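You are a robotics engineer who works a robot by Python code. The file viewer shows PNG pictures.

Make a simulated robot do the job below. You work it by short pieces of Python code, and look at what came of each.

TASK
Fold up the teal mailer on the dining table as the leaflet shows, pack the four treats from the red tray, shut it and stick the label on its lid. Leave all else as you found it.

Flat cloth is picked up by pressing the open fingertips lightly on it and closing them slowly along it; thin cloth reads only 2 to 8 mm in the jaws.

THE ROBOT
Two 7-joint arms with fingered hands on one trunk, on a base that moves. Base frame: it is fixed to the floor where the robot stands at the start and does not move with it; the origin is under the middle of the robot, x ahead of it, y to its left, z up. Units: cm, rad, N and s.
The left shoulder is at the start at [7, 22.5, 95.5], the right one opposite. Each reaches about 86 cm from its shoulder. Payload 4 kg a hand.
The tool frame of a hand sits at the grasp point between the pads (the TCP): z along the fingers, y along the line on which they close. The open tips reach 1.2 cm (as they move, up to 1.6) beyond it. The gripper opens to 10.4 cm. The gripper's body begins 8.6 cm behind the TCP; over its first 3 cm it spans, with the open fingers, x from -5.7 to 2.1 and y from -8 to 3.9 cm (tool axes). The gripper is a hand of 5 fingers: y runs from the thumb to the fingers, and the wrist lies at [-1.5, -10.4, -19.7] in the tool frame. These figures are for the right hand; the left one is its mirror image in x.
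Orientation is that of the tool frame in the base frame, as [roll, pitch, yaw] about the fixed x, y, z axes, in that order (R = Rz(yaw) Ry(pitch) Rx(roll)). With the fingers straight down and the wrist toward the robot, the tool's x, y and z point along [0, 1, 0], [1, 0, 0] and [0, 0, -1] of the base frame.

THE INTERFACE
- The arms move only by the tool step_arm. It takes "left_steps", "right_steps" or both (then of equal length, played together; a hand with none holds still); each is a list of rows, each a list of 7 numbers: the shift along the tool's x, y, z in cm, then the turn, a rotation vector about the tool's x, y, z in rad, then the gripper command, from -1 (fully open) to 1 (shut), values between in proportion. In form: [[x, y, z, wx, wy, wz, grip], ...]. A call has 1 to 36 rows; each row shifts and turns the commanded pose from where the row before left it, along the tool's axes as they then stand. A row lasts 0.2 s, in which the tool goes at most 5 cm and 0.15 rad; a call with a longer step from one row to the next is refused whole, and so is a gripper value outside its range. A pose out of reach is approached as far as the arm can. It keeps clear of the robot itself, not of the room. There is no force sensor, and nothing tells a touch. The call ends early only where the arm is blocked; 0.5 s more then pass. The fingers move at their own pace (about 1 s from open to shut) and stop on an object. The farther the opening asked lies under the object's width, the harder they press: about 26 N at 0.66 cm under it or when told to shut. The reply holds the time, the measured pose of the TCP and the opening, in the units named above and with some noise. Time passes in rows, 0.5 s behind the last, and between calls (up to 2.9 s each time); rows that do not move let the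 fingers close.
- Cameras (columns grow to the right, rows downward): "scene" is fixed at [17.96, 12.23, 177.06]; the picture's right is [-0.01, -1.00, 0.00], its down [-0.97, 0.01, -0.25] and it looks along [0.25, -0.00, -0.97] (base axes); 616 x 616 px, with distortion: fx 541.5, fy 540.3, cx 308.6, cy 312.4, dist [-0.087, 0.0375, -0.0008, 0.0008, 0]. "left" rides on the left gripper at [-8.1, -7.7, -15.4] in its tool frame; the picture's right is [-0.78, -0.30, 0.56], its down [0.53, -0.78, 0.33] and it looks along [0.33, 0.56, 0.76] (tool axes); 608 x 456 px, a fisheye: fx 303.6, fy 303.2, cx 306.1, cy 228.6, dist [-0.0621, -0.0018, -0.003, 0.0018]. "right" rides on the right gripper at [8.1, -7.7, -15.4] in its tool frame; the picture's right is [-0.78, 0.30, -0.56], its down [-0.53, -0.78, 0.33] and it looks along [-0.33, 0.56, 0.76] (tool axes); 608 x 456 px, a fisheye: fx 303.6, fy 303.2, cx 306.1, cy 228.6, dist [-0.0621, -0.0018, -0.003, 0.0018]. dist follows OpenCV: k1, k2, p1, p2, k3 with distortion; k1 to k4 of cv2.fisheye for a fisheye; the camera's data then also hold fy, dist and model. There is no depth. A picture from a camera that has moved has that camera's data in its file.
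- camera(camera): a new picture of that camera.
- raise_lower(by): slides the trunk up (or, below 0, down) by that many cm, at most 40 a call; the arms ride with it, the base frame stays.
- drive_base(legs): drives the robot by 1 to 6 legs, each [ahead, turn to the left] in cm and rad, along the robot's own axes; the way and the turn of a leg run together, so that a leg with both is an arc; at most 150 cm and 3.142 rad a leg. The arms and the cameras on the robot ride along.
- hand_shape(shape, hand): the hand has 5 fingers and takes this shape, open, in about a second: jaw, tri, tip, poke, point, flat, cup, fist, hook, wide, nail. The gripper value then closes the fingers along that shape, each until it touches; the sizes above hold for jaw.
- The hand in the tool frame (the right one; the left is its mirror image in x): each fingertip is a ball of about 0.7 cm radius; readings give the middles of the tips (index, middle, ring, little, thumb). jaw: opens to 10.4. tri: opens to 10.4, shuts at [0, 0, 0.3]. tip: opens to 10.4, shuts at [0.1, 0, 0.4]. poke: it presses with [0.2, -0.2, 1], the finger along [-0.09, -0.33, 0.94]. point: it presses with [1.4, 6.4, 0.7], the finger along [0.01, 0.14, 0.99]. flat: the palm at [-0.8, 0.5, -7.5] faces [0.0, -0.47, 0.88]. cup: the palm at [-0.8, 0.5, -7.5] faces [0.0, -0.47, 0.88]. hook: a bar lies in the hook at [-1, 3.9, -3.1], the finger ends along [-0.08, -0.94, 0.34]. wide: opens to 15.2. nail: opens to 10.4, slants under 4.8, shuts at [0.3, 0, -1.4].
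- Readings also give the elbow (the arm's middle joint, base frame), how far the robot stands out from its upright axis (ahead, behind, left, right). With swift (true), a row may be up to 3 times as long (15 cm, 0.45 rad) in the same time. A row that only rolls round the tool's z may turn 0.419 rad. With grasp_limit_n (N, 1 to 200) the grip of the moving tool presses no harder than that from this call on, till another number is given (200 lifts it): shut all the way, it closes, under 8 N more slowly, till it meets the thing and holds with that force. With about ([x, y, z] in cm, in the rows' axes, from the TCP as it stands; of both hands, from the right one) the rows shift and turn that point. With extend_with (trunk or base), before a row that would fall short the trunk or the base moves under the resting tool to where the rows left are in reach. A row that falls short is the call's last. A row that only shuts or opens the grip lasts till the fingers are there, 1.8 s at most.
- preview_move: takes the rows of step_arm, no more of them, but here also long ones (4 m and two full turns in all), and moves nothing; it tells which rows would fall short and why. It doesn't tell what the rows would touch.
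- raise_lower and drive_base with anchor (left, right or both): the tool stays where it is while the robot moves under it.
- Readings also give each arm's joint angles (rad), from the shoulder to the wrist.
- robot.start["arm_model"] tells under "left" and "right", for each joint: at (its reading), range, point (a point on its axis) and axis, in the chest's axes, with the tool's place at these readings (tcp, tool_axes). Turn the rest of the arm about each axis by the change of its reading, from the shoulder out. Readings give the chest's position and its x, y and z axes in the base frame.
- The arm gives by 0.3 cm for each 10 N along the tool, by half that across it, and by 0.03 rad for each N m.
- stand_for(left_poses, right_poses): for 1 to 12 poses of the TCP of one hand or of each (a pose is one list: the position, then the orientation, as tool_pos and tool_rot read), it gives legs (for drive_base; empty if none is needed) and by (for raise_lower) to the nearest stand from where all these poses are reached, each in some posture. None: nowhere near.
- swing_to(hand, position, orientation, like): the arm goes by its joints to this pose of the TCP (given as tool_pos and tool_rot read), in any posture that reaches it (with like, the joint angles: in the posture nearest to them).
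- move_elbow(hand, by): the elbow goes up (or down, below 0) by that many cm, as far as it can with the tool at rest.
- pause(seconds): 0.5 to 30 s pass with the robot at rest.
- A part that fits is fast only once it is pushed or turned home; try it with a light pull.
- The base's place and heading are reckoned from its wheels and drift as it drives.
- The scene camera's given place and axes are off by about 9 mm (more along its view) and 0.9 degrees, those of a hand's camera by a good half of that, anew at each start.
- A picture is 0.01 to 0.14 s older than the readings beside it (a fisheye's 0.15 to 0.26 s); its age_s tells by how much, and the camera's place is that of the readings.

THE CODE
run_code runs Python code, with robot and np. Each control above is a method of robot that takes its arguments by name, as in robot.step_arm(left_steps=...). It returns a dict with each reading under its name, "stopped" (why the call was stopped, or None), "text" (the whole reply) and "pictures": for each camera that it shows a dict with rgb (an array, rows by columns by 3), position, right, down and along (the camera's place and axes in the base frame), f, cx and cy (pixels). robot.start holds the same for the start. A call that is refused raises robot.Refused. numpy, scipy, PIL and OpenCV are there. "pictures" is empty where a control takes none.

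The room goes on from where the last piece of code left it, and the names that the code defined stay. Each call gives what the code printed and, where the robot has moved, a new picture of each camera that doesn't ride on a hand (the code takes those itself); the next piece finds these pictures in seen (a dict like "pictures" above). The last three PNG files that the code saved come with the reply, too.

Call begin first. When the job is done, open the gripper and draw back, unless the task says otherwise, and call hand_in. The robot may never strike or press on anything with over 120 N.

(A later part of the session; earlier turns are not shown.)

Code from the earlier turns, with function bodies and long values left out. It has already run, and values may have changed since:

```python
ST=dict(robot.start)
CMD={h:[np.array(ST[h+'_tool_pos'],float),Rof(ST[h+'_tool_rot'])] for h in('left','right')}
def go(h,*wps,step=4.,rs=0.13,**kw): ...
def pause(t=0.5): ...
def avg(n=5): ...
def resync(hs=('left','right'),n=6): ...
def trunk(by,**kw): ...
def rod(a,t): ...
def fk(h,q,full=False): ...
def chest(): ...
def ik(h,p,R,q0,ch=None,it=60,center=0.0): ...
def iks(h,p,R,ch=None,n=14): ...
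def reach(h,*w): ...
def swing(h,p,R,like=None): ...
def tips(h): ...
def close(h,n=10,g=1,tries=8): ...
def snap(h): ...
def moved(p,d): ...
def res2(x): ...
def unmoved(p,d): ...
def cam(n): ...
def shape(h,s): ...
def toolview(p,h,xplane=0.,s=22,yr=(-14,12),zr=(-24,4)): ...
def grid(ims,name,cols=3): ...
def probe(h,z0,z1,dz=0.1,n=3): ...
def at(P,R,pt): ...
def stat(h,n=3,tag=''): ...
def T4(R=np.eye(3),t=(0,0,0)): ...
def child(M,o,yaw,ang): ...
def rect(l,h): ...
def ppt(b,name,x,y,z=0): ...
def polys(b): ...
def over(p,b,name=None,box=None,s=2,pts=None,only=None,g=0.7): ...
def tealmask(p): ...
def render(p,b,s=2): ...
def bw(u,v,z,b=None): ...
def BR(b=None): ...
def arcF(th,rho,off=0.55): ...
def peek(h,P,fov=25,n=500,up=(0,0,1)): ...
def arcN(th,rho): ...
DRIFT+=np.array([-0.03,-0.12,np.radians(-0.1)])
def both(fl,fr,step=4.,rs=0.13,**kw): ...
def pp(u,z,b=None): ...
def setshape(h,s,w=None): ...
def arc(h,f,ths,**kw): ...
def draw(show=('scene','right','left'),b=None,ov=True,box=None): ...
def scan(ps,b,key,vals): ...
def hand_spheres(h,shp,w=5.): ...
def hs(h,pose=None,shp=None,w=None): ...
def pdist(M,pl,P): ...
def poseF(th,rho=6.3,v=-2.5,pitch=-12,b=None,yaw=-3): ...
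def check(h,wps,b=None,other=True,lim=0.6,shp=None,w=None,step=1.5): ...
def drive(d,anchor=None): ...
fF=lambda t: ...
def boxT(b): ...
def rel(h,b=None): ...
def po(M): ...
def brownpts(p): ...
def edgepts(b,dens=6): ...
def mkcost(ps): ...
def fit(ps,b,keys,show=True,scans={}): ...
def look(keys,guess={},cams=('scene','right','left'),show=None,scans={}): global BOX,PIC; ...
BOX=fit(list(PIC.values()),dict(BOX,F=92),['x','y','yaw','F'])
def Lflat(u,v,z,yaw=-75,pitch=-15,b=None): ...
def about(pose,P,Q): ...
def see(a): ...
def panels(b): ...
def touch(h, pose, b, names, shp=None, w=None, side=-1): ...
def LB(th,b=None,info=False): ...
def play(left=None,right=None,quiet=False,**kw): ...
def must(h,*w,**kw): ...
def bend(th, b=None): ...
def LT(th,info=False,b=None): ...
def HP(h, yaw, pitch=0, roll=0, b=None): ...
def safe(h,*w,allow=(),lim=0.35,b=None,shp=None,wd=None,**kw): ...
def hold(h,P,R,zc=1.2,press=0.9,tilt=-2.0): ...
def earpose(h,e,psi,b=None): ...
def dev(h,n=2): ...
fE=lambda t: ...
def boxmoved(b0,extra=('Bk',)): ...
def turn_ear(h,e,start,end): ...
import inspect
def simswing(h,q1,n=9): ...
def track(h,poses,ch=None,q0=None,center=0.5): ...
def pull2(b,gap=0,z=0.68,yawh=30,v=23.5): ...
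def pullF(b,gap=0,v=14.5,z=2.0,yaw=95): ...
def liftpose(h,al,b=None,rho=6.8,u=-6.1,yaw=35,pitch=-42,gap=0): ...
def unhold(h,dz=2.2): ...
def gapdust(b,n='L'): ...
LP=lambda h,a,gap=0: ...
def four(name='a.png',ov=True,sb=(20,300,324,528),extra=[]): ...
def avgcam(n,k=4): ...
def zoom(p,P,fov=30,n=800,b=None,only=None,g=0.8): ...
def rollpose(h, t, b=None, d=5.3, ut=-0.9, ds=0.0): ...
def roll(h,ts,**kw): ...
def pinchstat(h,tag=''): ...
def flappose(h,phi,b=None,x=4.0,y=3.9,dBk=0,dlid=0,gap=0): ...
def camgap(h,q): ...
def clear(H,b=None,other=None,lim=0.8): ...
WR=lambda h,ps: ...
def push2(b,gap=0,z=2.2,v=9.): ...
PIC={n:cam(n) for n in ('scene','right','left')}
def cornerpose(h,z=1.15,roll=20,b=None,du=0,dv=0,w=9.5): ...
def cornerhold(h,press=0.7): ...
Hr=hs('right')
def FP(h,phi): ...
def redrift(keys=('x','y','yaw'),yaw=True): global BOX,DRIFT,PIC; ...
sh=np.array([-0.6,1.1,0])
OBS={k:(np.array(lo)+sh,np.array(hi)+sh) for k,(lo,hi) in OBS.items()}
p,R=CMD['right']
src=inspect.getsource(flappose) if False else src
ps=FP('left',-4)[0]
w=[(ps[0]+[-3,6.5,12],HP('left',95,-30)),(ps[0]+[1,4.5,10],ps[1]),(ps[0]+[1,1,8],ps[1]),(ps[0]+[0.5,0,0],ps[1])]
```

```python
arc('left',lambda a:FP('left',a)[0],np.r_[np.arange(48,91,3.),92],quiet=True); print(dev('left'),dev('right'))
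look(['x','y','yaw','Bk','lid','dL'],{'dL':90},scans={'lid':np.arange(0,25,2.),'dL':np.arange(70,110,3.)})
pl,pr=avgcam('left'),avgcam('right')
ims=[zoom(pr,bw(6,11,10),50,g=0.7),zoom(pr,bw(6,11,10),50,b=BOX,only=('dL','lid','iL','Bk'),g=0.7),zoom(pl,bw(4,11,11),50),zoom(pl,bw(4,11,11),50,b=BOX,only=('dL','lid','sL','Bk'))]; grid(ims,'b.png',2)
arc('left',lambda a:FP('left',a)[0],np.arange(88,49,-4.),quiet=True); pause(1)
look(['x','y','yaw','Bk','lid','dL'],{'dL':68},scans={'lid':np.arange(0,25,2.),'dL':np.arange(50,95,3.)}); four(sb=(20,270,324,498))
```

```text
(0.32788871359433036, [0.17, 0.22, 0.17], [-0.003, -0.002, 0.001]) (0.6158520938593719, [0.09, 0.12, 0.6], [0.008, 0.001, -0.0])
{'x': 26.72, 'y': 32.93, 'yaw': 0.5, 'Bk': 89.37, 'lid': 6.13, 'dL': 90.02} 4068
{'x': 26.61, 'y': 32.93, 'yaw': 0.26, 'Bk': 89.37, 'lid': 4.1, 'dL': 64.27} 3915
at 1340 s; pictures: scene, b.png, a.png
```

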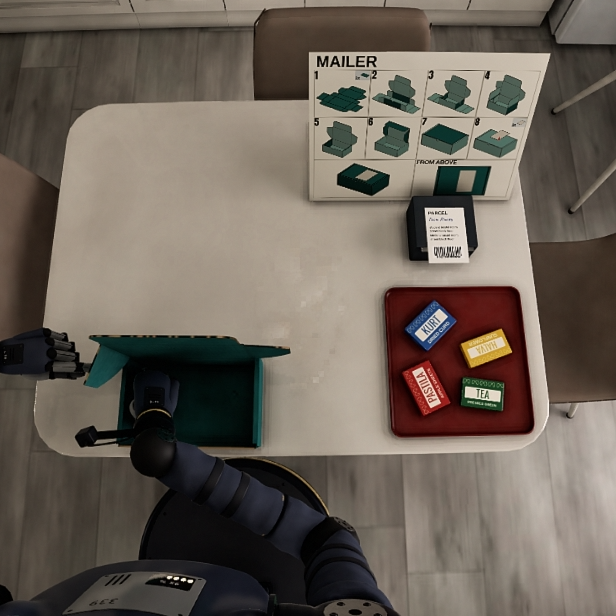

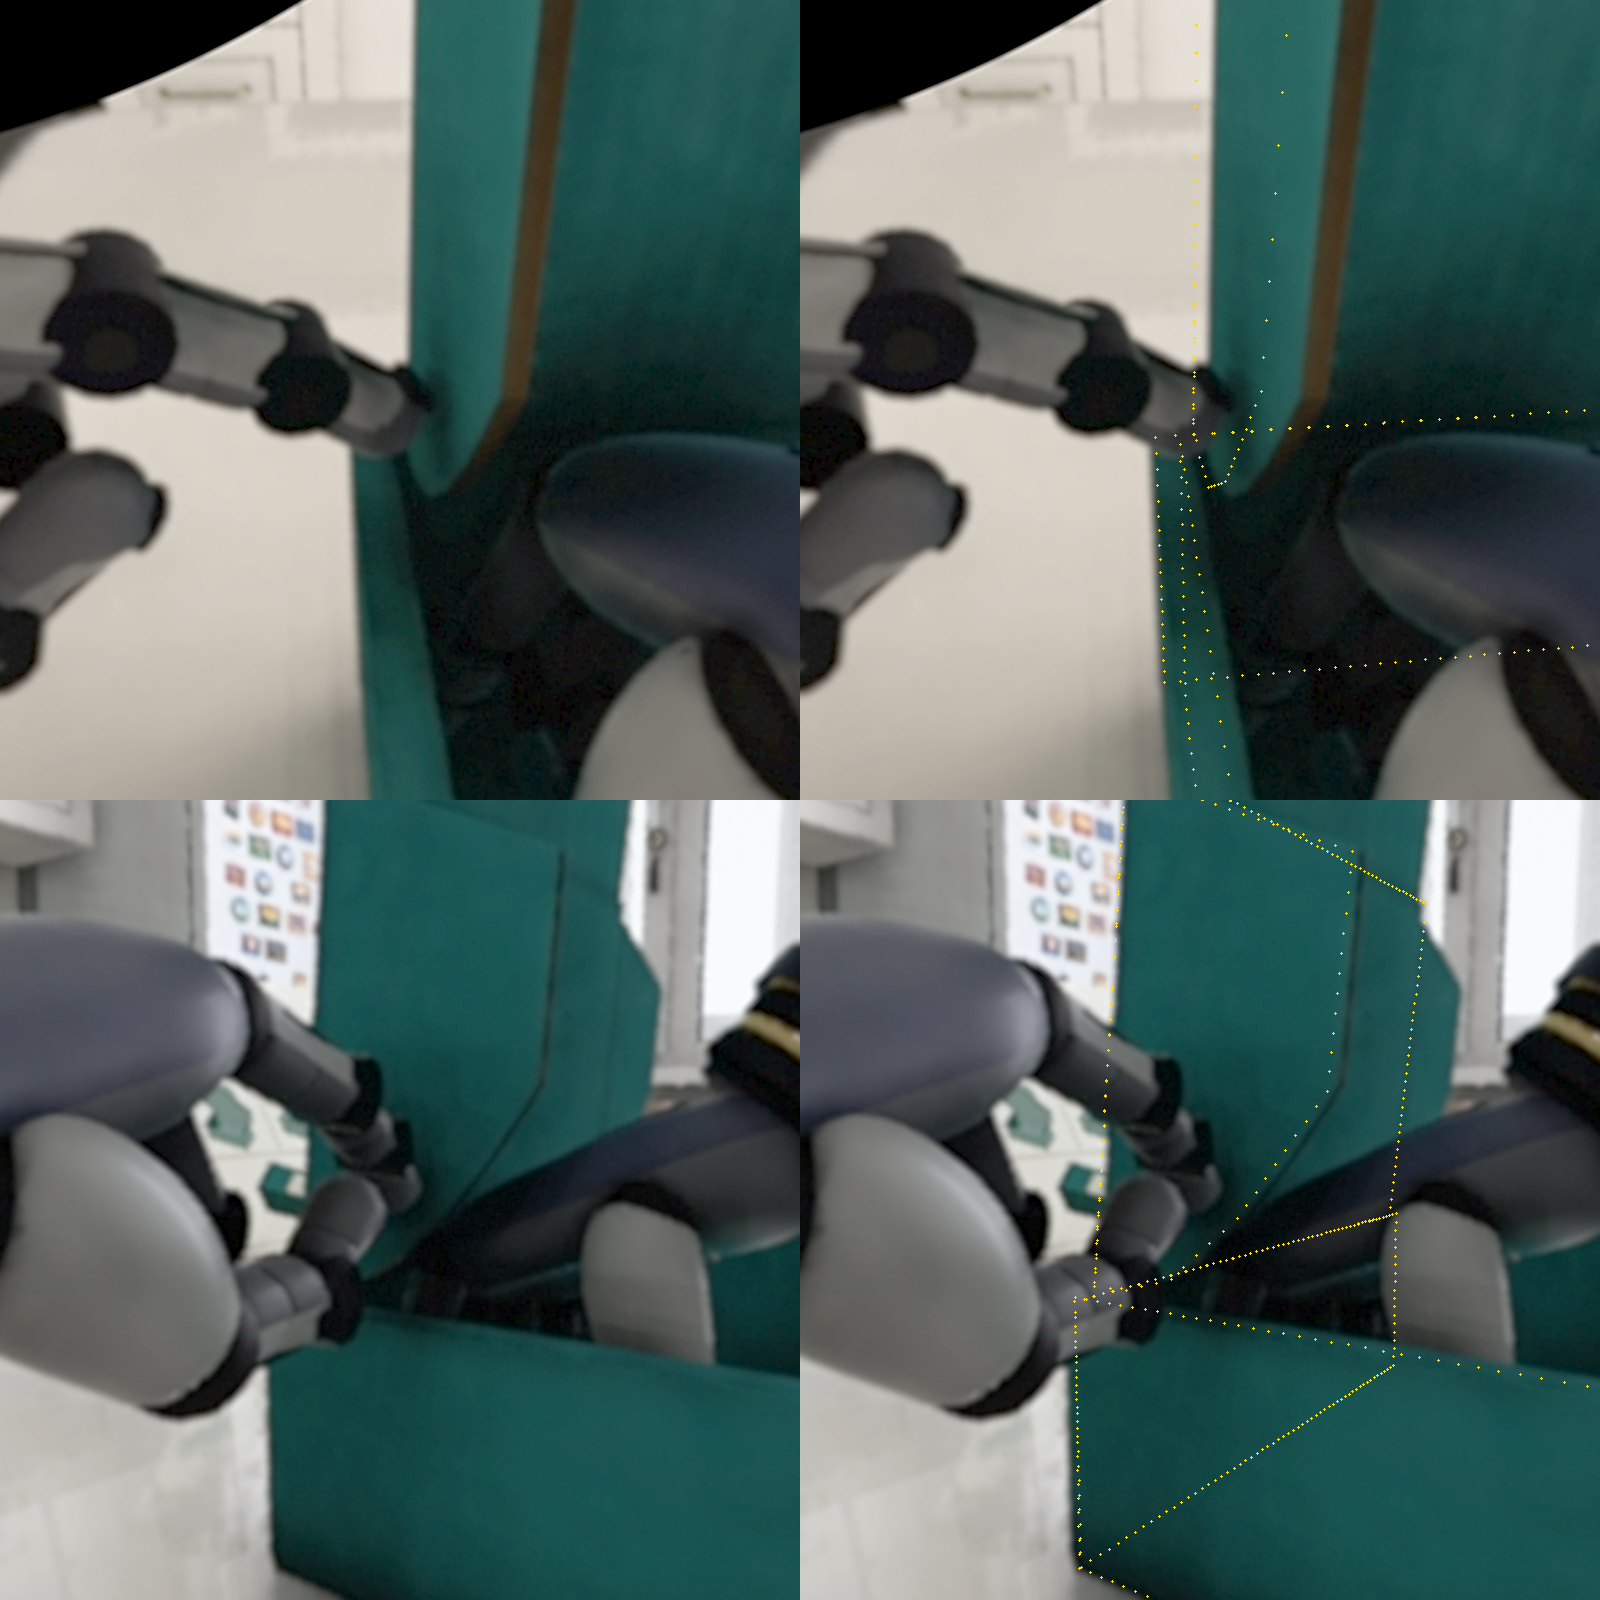

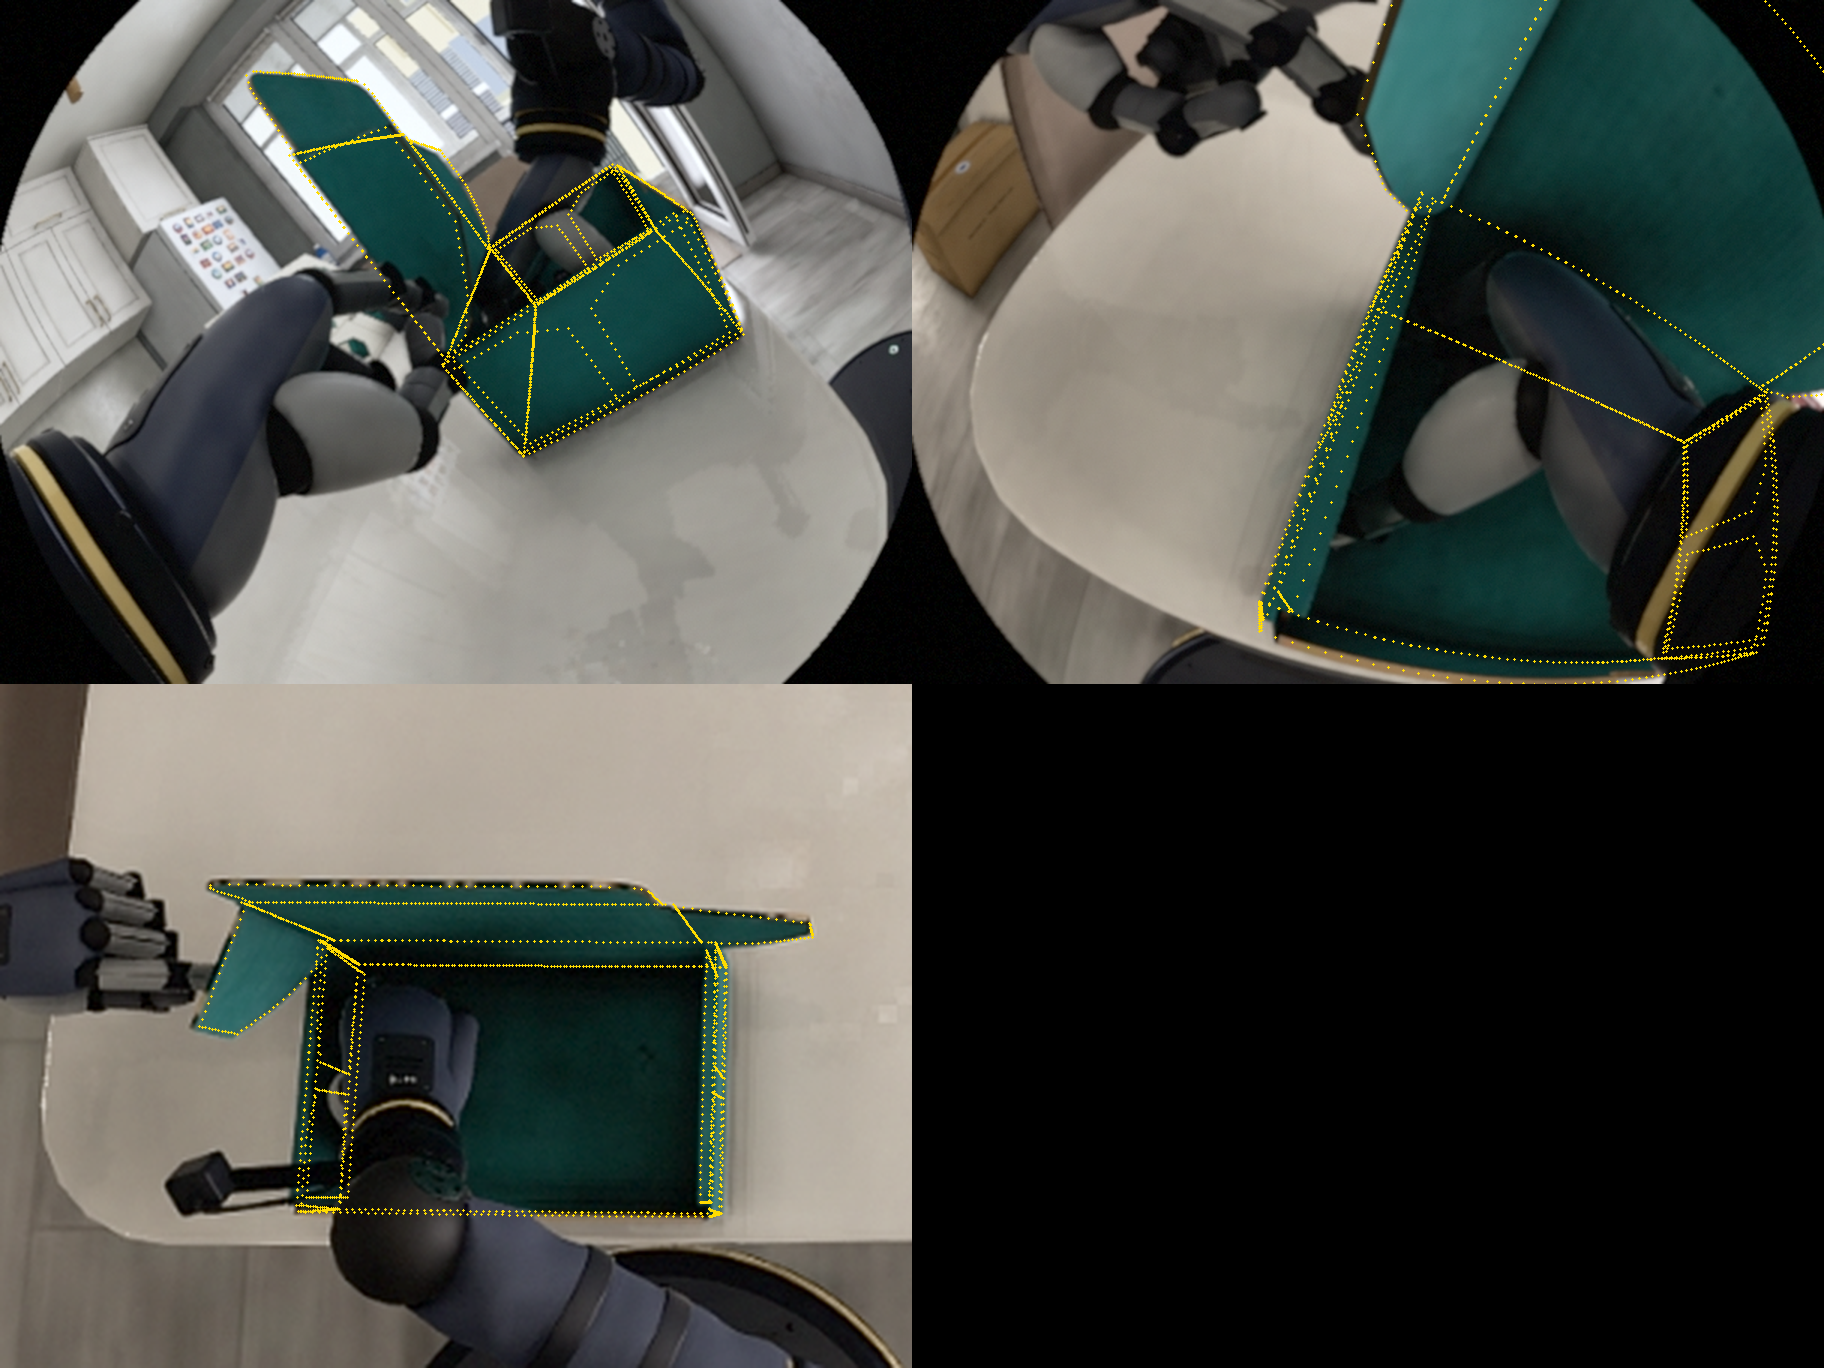

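```python
p,R=CMD['left']
safe('left',(p+[-3,3,3],None),(bw(-1,24,17),HP('left',75,-20)),step=2.5,rs=0.1,quiet=True)
setshape('left','tip',9.5)
p,R=CMD['right']; go('right',(p+[0,0,1.2],None),step=0.5,quiet=True)
CP=lambda h,z,du=-0.3,dv=0.1: cornerpose(h,z=z,du=du,dv=dv)
safe('right',CP('right',2.2,-0.7,-0.6),CP('right',6,-1.0,-2),CP('right',10.5,-1.6,-3.5),(bw(-1,3,11),HP('right',35,0,8)),(bw(-1,-6,11.5),HP('right',60,0)),(bw(-1,-17,12),HP('right',60,-5)),(bw(0,-25,18),HP('right',80,-25)),step=2.5,rs=0.1,quiet=True,allow=('base','Bk:index','iL:index','iL:thumb'))
setshape('right','point')
look(['x','y','yaw','Bk','lid','dL','dR'])
w=[(bw(-3,17,13),HP('left',60,-5)),(bw(-2.5,6,11.5),HP('left',55,0)),(bw(-1,-3,11),HP('left',35,0,8))]
print(check('left',w),reach('left',*w)); print(clear(hs('left',CP('left',1.15))),(WR('left',CP('left',1.15))-bw(0,0,0))@BR())
```

```text
left tip 9.38 [[-0.17, 5.76, 0.24], [0.87, -0.48, -4.83], [2.45, -0.79, -5.61], [3.59, -0.88, -6.28], [-0.11, -5.64, 0.31]] None
left 9.01 [[-0.09, 5.45, 0.28], [0.89, -0.4, -4.74], [2.46, -0.71, -5.53], [3.58, -0.89, -6.2], [0.0, -5.53, 0.28]]
right point 0.01 [[1.42, 6.1, 0.19], [-0.98, -0.82, -5.18], [-2.47, -1.0, -6.03], [-3.73, -1.05, -6.22], [1.89, 3.35, -2.71]] None
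right 0.01 [[1.28, 5.86, 0.28], [-1.02, -0.7, -5.7], [-2.51, -1.05, -6.27], [-3.69, -0.95, -6.62], [1.78, 3.17, -2.78]]
{'x': 26.65, 'y': 33.04, 'yaw': 0.51, 'Bk': 89.48, 'lid': 3.96, 'dL': 64.3, 'dR': 4.73} 4178
{'dL:index': 0.3, 'dL:ring': -0.4, 'dL:palm': 0.2, 'dL:little': -0.8} (True, 'every row is in reach')
{'base:index': -0.1, 'base:thumb': 0.0, 'Bk:index': 0.2, 'eFR:thumb': 0.6, 'eBR:index': 0.6, 'sR:index': 0.7, 'sR:thumb': 0.7, 'iR:index': 0.1, 'iR:thumb': 0.2, 'table:index': 0.1} [-9.87 -2.09 19.16]
at 1355 s; pictures: scene
```

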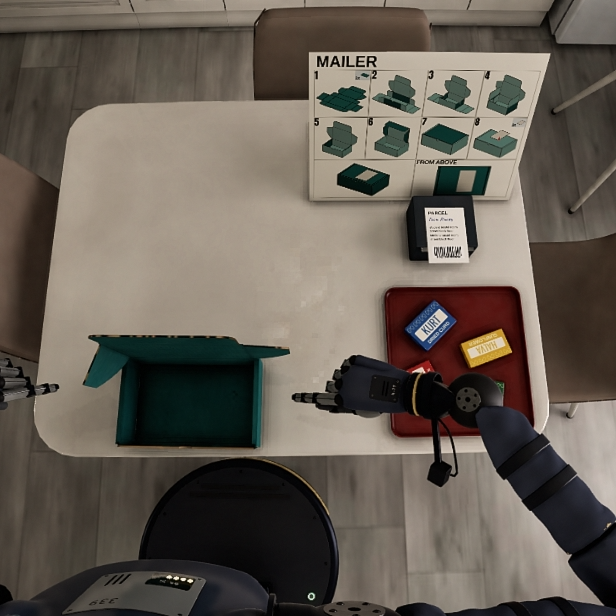

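```python
w=[(bw(-5,18,13),HP('left',75,-3)),(bw(-5,7,11.5),HP('left',70,0)),(bw(-3,0,11),HP('left',55,0,3)),(bw(-1,-3,11),HP('left',35,0,8))]
safe('left',*w,step=2.5,rs=0.1,quiet=True,lim=0.8)
def cornerhold(h,press=0.65):
    C_=lambda z,du=-0.1,dv=-0.05: cornerpose(h,z=z,du=du,dv=dv)
    safe(h,C_(10.5,-1.6,-3.5),C_(6,-1.0,-2),C_(2.2,-0.7,-0.6),step=2.5,rs=0.1,quiet=True)
    go(h,C_(1.6),C_(1.15-press),step=0.4,quiet=True); print('hold',dev(h,3),(tips(h)[[0,4]]-bw(0,0,0))@BR())
cornerhold('left')
look(['x','y','yaw','Bk','lid','dR']); Be=dict(BOX)
def FP(h,phi): return flappose(h,phi,dBk=np.interp(phi,[5,30,70,95],[0,1,1,0.5]),dlid=np.interp(phi,[5,35,60,95],[0,6,6,2]))
ps=FP('right',-10)[0]
w=[(ps[0]+[-3,-6.5,12],HP('right',95,-30)),(ps[0]+[1,-4.5,10],ps[1]),(ps[0]+[1,-1,8],ps[1]),(ps[0]+[0.5,0,0],ps[1])]
print([clear(hs('right',FP('right',a)[0]),FP('right',a)[1],hs('left'),0.4) for a in (-10,0,20,40,60,95)],WR('right',ps))
print(check('right',w),reach('right',*w,*[FP('right',t)[0] for t in (0,30,60,95)]))
for r in track('right',w+[ps]): print(r[0],round(r[1],2),round(r[2],2),r[3])
four(sb=(60,270,364,498))
```

```text
Traceback (most recent call last):
  File "code159", line 2, in <module>
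    safe('left',*w,step=2.5,rs=0.1,quiet=True,lim=0.8)
    ~~~~^^^^^^^^^^^^^^^^^^^^^^^^^^^^^^^^^^^^^^^^^^^^^^
  File "code82", line 4, in safe
    if c_: raise RuntimeError('clearance %s'%c_)
           ^^^^^^^^^^^^^^^^^^^^^^^^^^^^^^^^^^^^^
RuntimeError: clearance {'dL:little': 0.4}
at 1355 s; pictures: none, as the robot has not moved
```

```python
w=[(bw(-6,20,13),HP('left',75,-3)),(bw(-6,7,11.5),HP('left',72,0)),(bw(-3.5,0,11),HP('left',55,0,3)),(bw(-1,-3,11),HP('left',35,0,8))]
print(check('left',w,lim=1.2))
safe('left',*w,step=2.5,rs=0.1,quiet=True,lim=0.7)
def cornerhold(h,press=0.65):
    C_=lambda z,du=-0.1,dv=-0.05: cornerpose(h,z=z,du=du,dv=dv)
    safe(h,C_(10.5,-1.6,-3.5),C_(6,-1.0,-2),C_(2.2,-0.7,-0.6),step=2.5,rs=0.1,quiet=True)
    go(h,C_(1.6),C_(1.15-press),step=0.4,quiet=True); print('hold',dev(h,3),(tips(h)[[0,4]]-bw(0,0,0))@BR())
cornerhold('left')
look(['x','y','yaw','Bk','lid','dR']); Be=dict(BOX)
def FP(h,phi): return flappose(h,phi,dBk=np.interp(phi,[5,30,70,95],[0,1,1,0.5]),dlid=np.interp(phi,[5,35,60,95],[0,6,6,2]))
ps=FP('right',-10)[0]
w=[(ps[0]+[-3,-6.5,12],HP('right',95,-30)),(ps[0]+[1,-4.5,10],ps[1]),(ps[0]+[1,-1,8],ps[1]),(ps[0]+[0.5,0,0],ps[1])]
print([clear(hs('right',FP('right',a)[0]),FP('right',a)[1],hs('left'),0.4) for a in (-10,0,20,40,60,95)],WR('right',ps))
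print(check('right',w),reach('right',*w,*[FP('right',t)[0] for t in (0,30,60,95)]))
for r in track('right',w+[ps]): print(r[0],round(r[1],2),round(r[2],2),r[3])
four(sb=(60,270,364,498))
```

```text
{}
hold (0.7502916311866848, [0.37, 0.04, 0.65], [-0.005, 0.0, 0.001]) [[  6.21 -10.18   0.84]
 [ -4.48 -10.13   1.06]]
{'x': 26.59, 'y': 32.76, 'yaw': 0.88, 'Bk': 89.45, 'lid': 3.87, 'dR': 5.28} 5608
[{'dR:index': -0.0}, {'dR:index': 0.0}, {'dR:index': 0.0}, {'dR:index': -0.0}, {'dR:index': -0.0}, {'dR:index': -0.0}] [44.93 -5.04 94.43]
{} (True, 'every row is in reach')
[ 0.48  0.89 -0.35  1.62  2.11 -1.51 -1.29] 0.0 0.49 [  9.16 -18.29 101.38]
[ 0.73  0.75 -0.59  1.3   2.15 -1.65 -1.48] 0.0 0.36 [ 15.42 -14.81 102.05]
[ 0.7   0.68 -0.6   1.32  2.1  -1.59 -1.47] 0.0 0.42 [ 15.76 -13.11 100.44]
[ 0.62  0.6  -0.62  1.18  2.02 -1.57 -1.64] 0.0 0.43 [ 15.11 -10.84  97.79]
[ 0.61  0.61 -0.61  1.2   2.02 -1.57 -1.63] 0.0 0.44 [ 14.65 -11.12  97.64]
at 1366 s; pictures: scene, a.png
```

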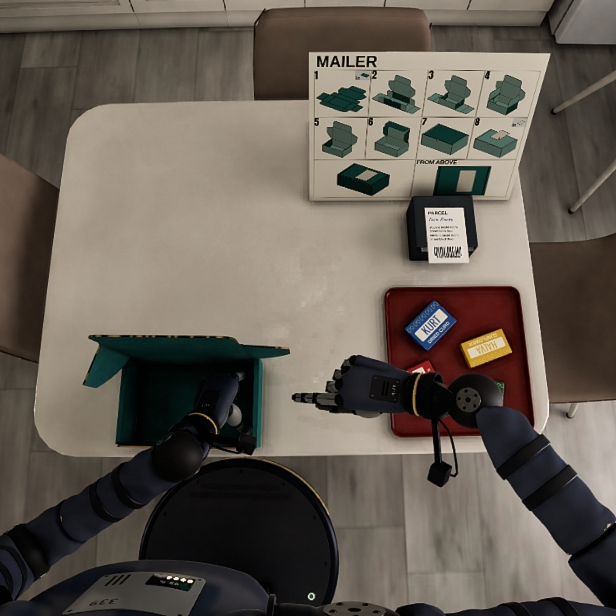

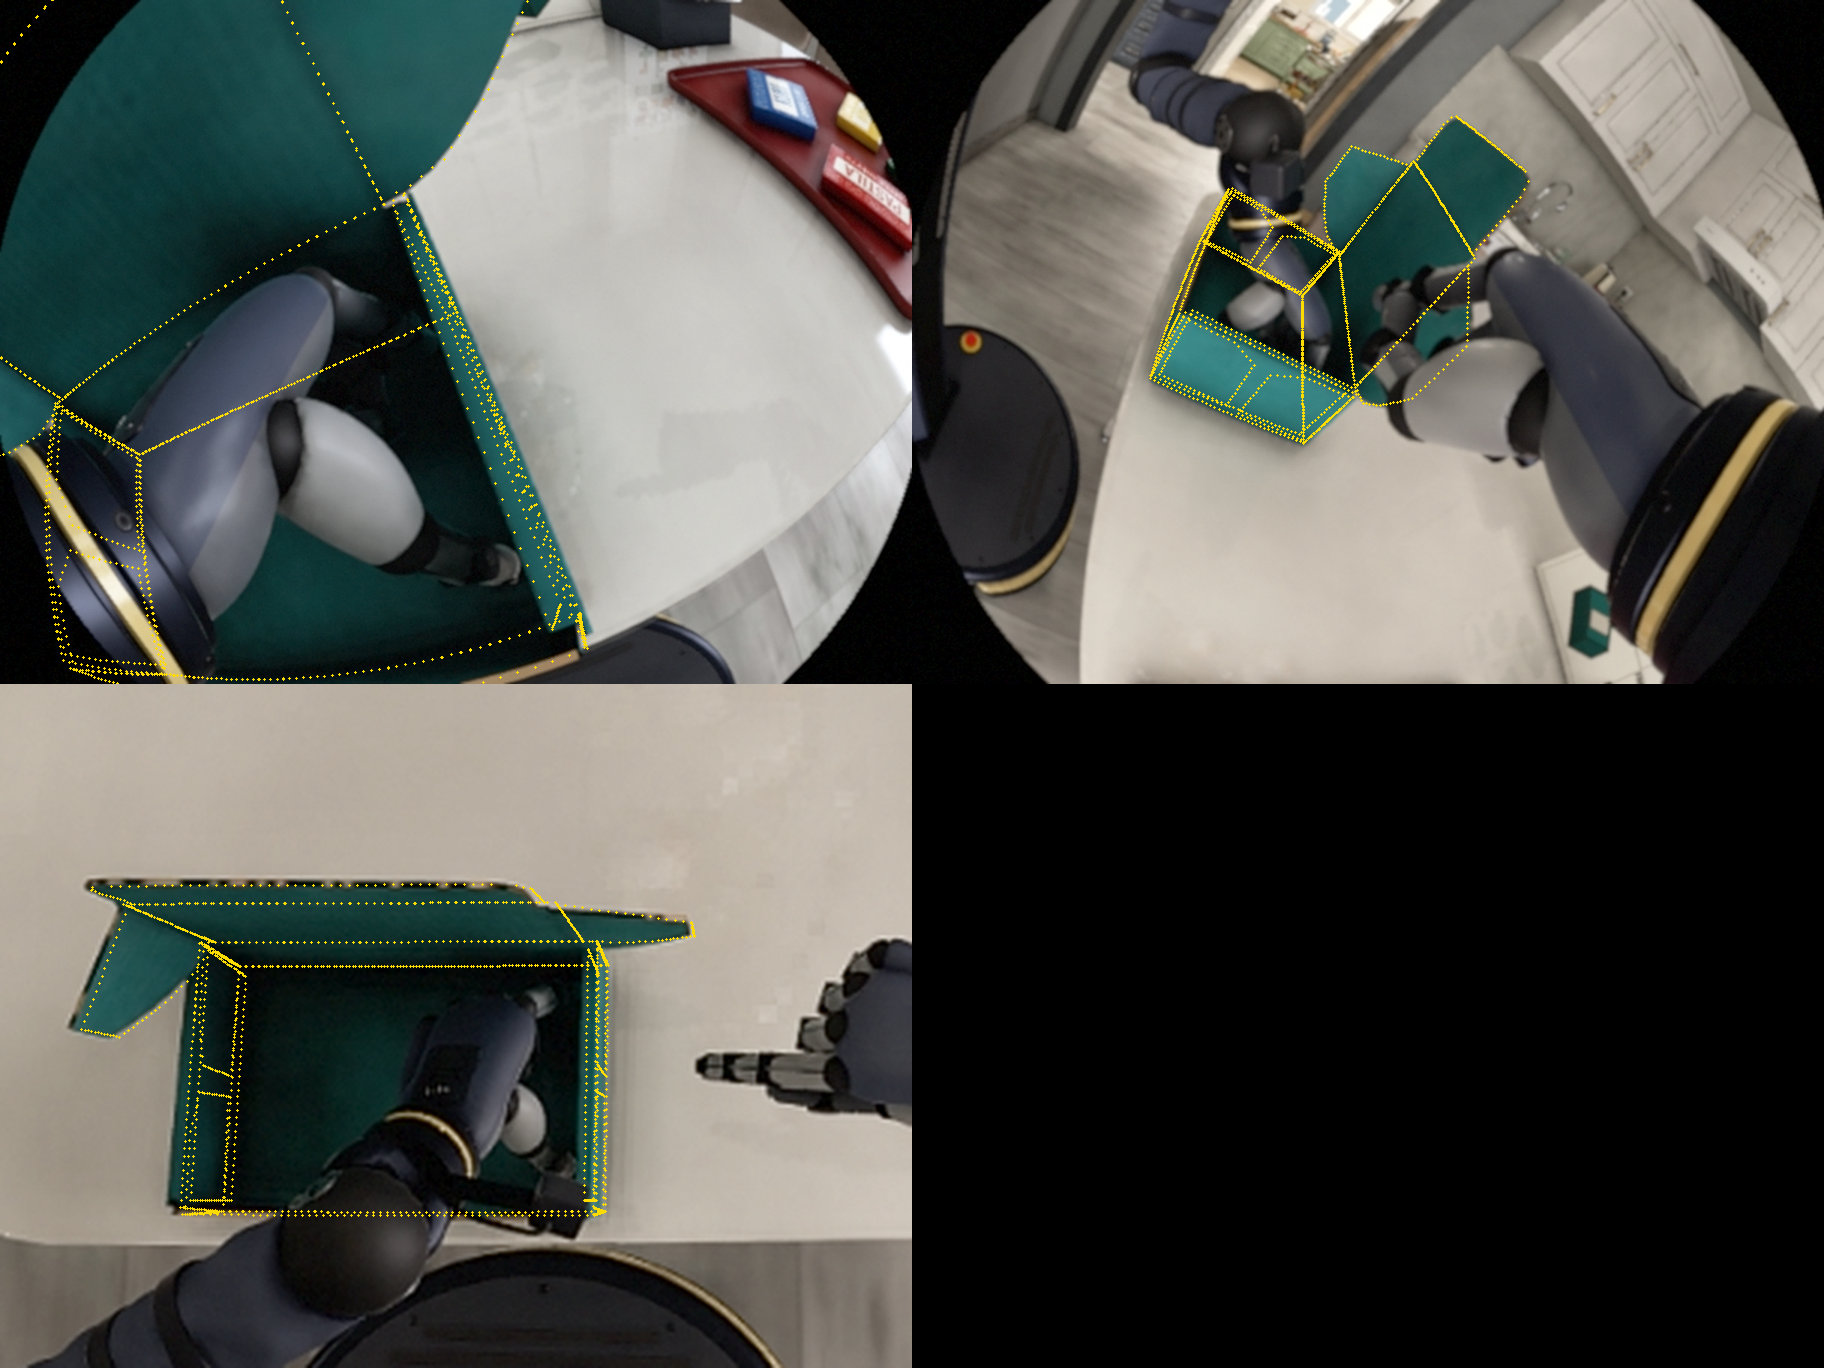

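```python
Be.update(y=32.9,yaw=0.5)
safe('right',*w,step=1.8,rs=0.07); go('right',ps,quiet=True)
arc('right',lambda a:FP('right',a)[0],np.arange(-6,46,3.),quiet=True); print(dev('right'),dev('left'))
look(['x','y','yaw','Bk','lid','dR'],{'dR':45,'Bk':90,'lid':10},scans={'lid':np.arange(0,25,2.),'dR':np.arange(0,70,4.)})
assert abs(BOX['yaw']-0.5)<2.5 and BOX['dR']>30
arc('right',lambda a:FP('right',a)[0],np.r_[np.arange(48,91,3.),92],quiet=True); print(dev('right'),dev('left'))
look(['x','y','yaw','Bk','lid','dR'],{'dR':90},scans={'lid':np.arange(0,25,2.),'dR':np.arange(70,110,3.)})
pl,pr=avgcam('left'),avgcam('right')
grid([zoom(pl,bw(6,-11,10),50,g=0.7),zoom(pl,bw(6,-11,10),50,b=BOX,only=('dR','lid','iR','Bk'),g=0.7)],'b.png',2)
arc('right',lambda a:FP('right',a)[0],np.arange(88,49,-4.),quiet=True); pause(1)
look(['x','y','yaw','Bk','lid','dR'],{'dR':66},scans={'lid':np.arange(0,25,2.),'dR':np.arange(50,95,3.)}); four(sb=(60,270,364,498))
```

```text
right pos [38.98 13.41 83.77] err [-0.01  0.03  0.2 ] rerr [0.004, -0.004, -0.001] w 0.01 q [ 0.65  0.63 -0.69  1.18  2.08 -1.54 -1.66] elb [ 15.24 -11.37  98.74]
(0.22328802601842787, [0.18, 0.06, 0.11], [0.001, 0.001, -0.006]) (0.6695583314722209, [0.2, 0.12, 0.63], [-0.005, 0.004, 0.002])
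{'x': 26.69, 'y': 32.47, 'yaw': 0.53, 'Bk': 90.01, 'lid': 10.24, 'dR': 53.03} 4923
(0.3145330348470806, [0.25, 0.04, 0.19], [0.007, 0.003, 0.001]) (0.7456015830200668, [0.37, 0.07, 0.64], [-0.007, -0.007, 0.001])
{'x': 26.71, 'y': 32.75, 'yaw': 0.94, 'Bk': 89.32, 'lid': 4.09, 'dR': 106.11} 4992
{'x': 26.43, 'y': 32.57, 'yaw': 0.8, 'Bk': 89.19, 'lid': 3.55, 'dR': 71.0} 5347
at 1388 s; pictures: scene, b.png, a.png
```

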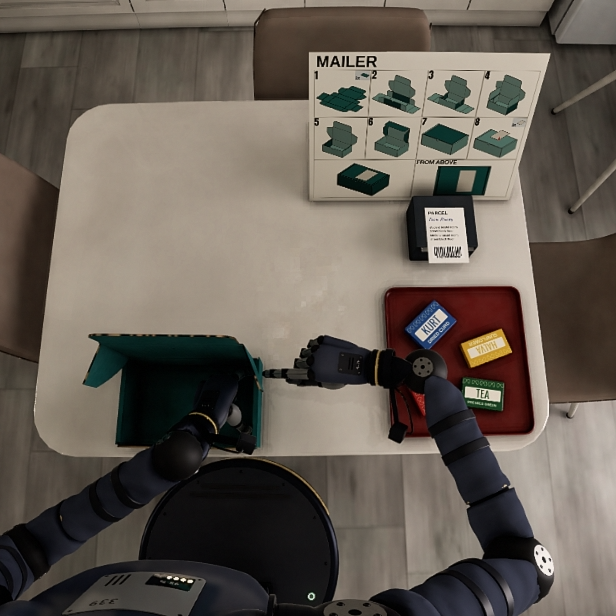

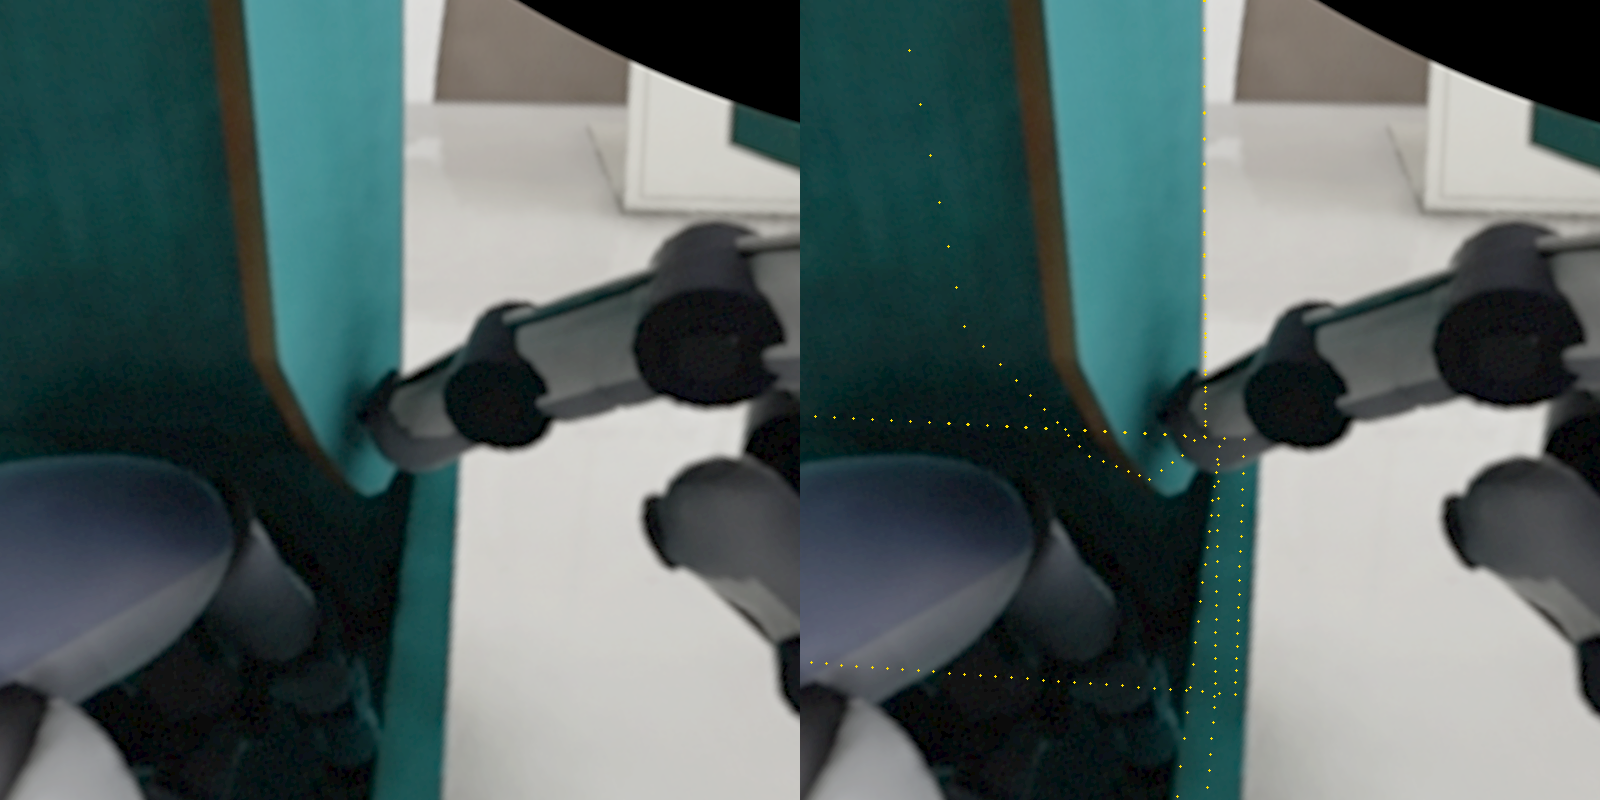

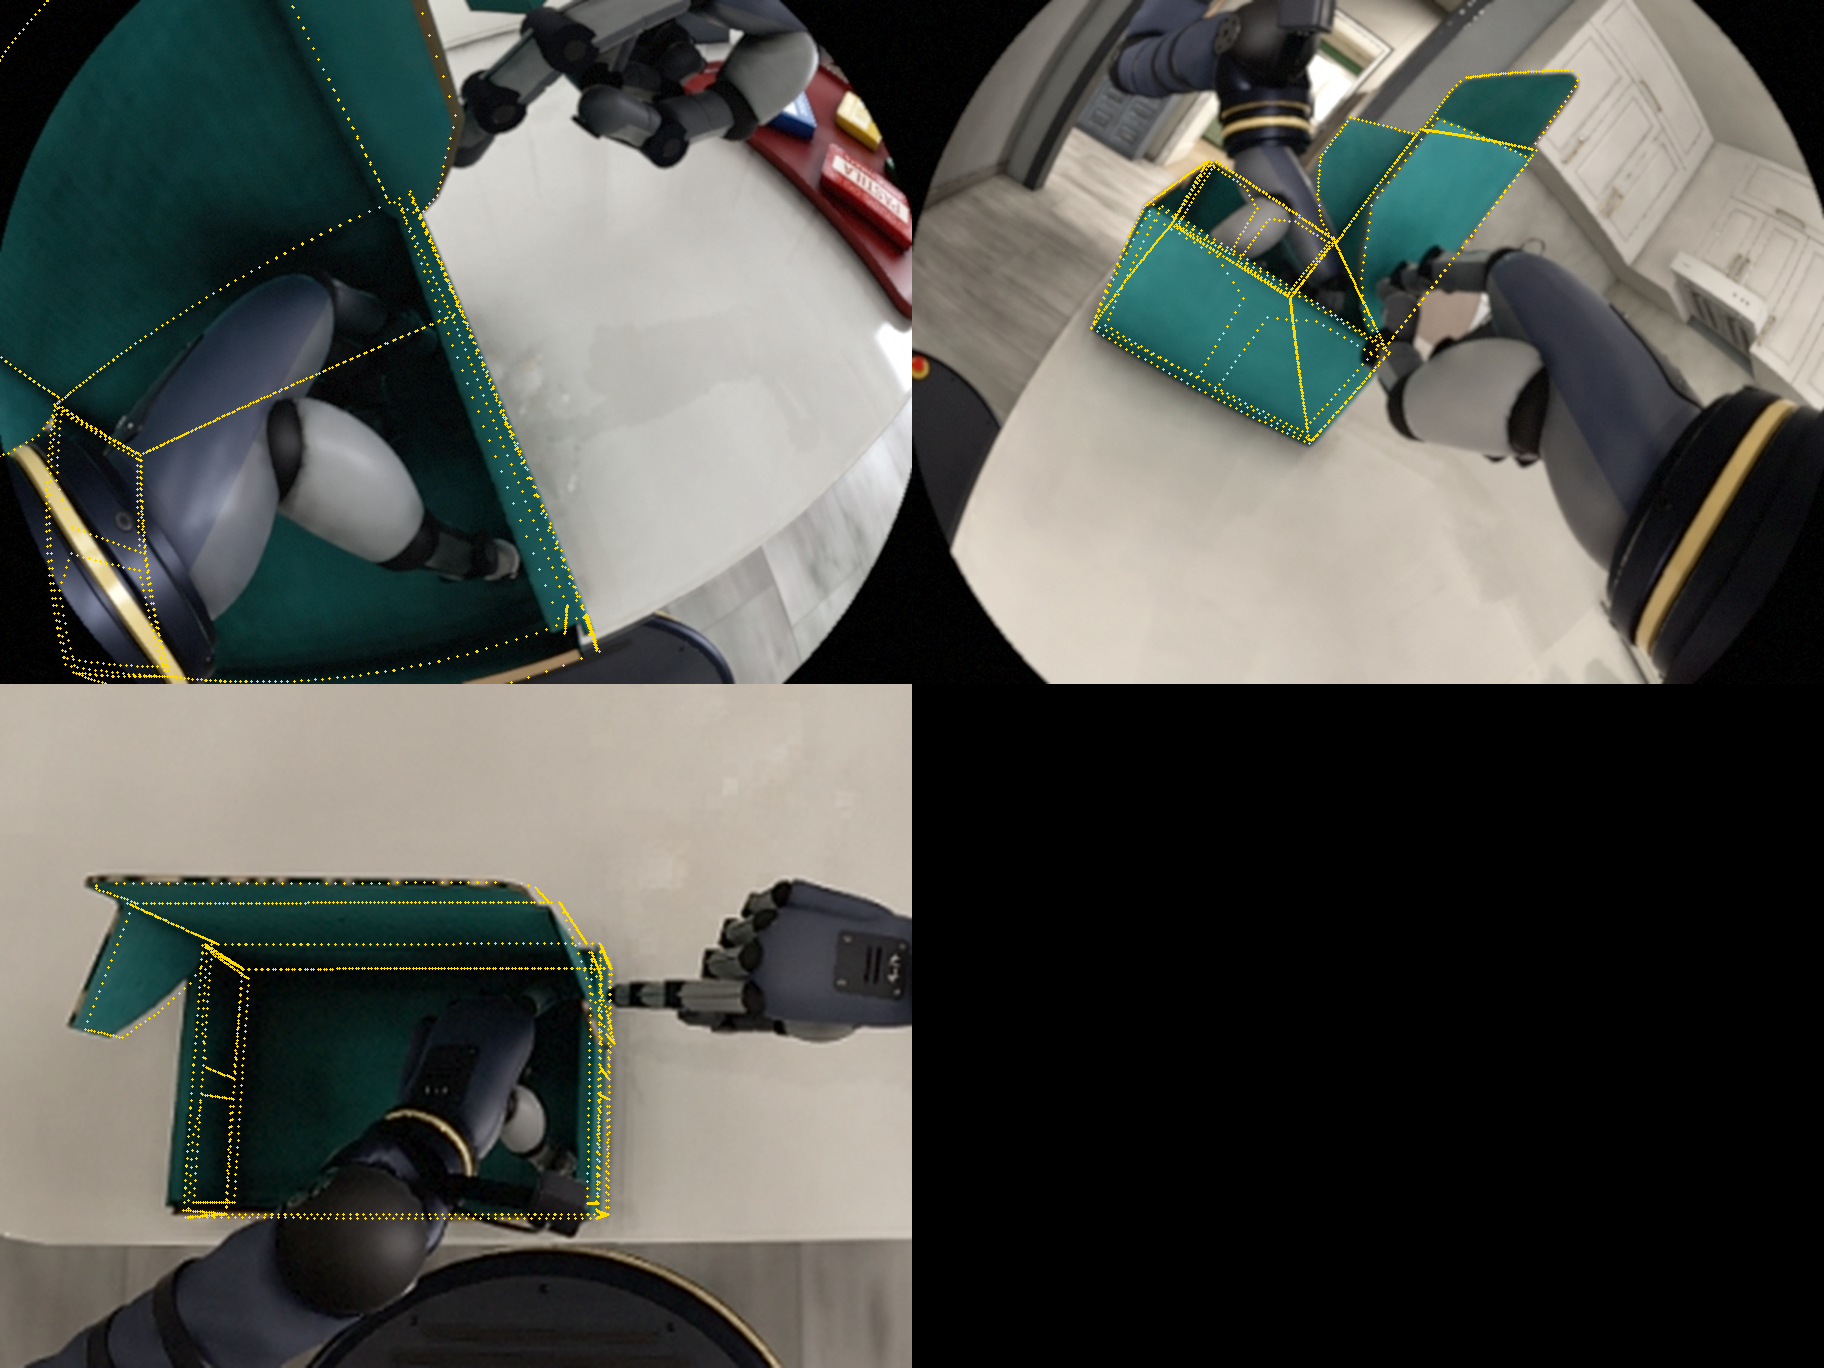

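```python
p,R=CMD['right']
safe('right',(p+[-3,-3,3],None),(bw(3,-27,19),HP('right',70,-15)),step=2.5,rs=0.1,quiet=True)
setshape('right','jaw')
p,R=CMD['left']; go('left',(p+[0,0,1.2],None),step=0.5,quiet=True)
safe('left',CP('left',2.2,-0.7,-0.6),CP('left',6,-1.0,-2),CP('left',10.5,-1.6,-3.5),(bw(-1,-3,11),HP('left',35,0,8)),(bw(-3.5,0,11),HP('left',55,0,3)),(bw(-6,7,11.5),HP('left',72,0)),(bw(-6,20,13),HP('left',75,-3)),(bw(3,27,19),HP('left',70,-15)),step=2.5,rs=0.1,quiet=True,allow=('base','Bk:index','iR:index','iR:thumb'))
drive(-6)
redrift(); look(['Bk','lid','dL','dR','F']); four(sb=(60,270,364,498))
```

```text
right jaw 9.67 [[0.62, 5.59, 0.4], [-1.09, 5.45, 0.43], [-2.69, 5.43, 0.16], [-4.29, 4.78, -1.34], [0.17, -5.48, 0.32]] None
right 9.76 [[0.5, 5.85, 0.31], [-1.13, 5.92, 0.43], [-2.64, 5.97, 0.05], [-4.3, 5.77, -1.93], [-0.11, -5.95, 0.15]]
drive None [-15.72, 29.37, 0.002]
left bias [-5.85 -0.13  0.02]
right bias [-5.69 -0.1   0.12]
('scene',) {'x': 26.47, 'y': 33.24, 'yaw': 0.08}
('left',) {'x': 26.59, 'y': 32.9, 'yaw': 0.45}
('right',) {'x': 26.42, 'y': 32.48, 'yaw': 0.91}
('left', 'right') {'x': 26.62, 'y': 32.8, 'yaw': 0.81}
DRIFT [ 0.83 -0.42 -0.02]
{'x': 26.58, 'y': 32.74, 'yaw': 0.59} 3987
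{'Bk': 90.37, 'lid': 1.89, 'dL': 64.13, 'dR': 66.24, 'F': 87.9} 3960
at 1413 s; pictures: scene, a.png
```

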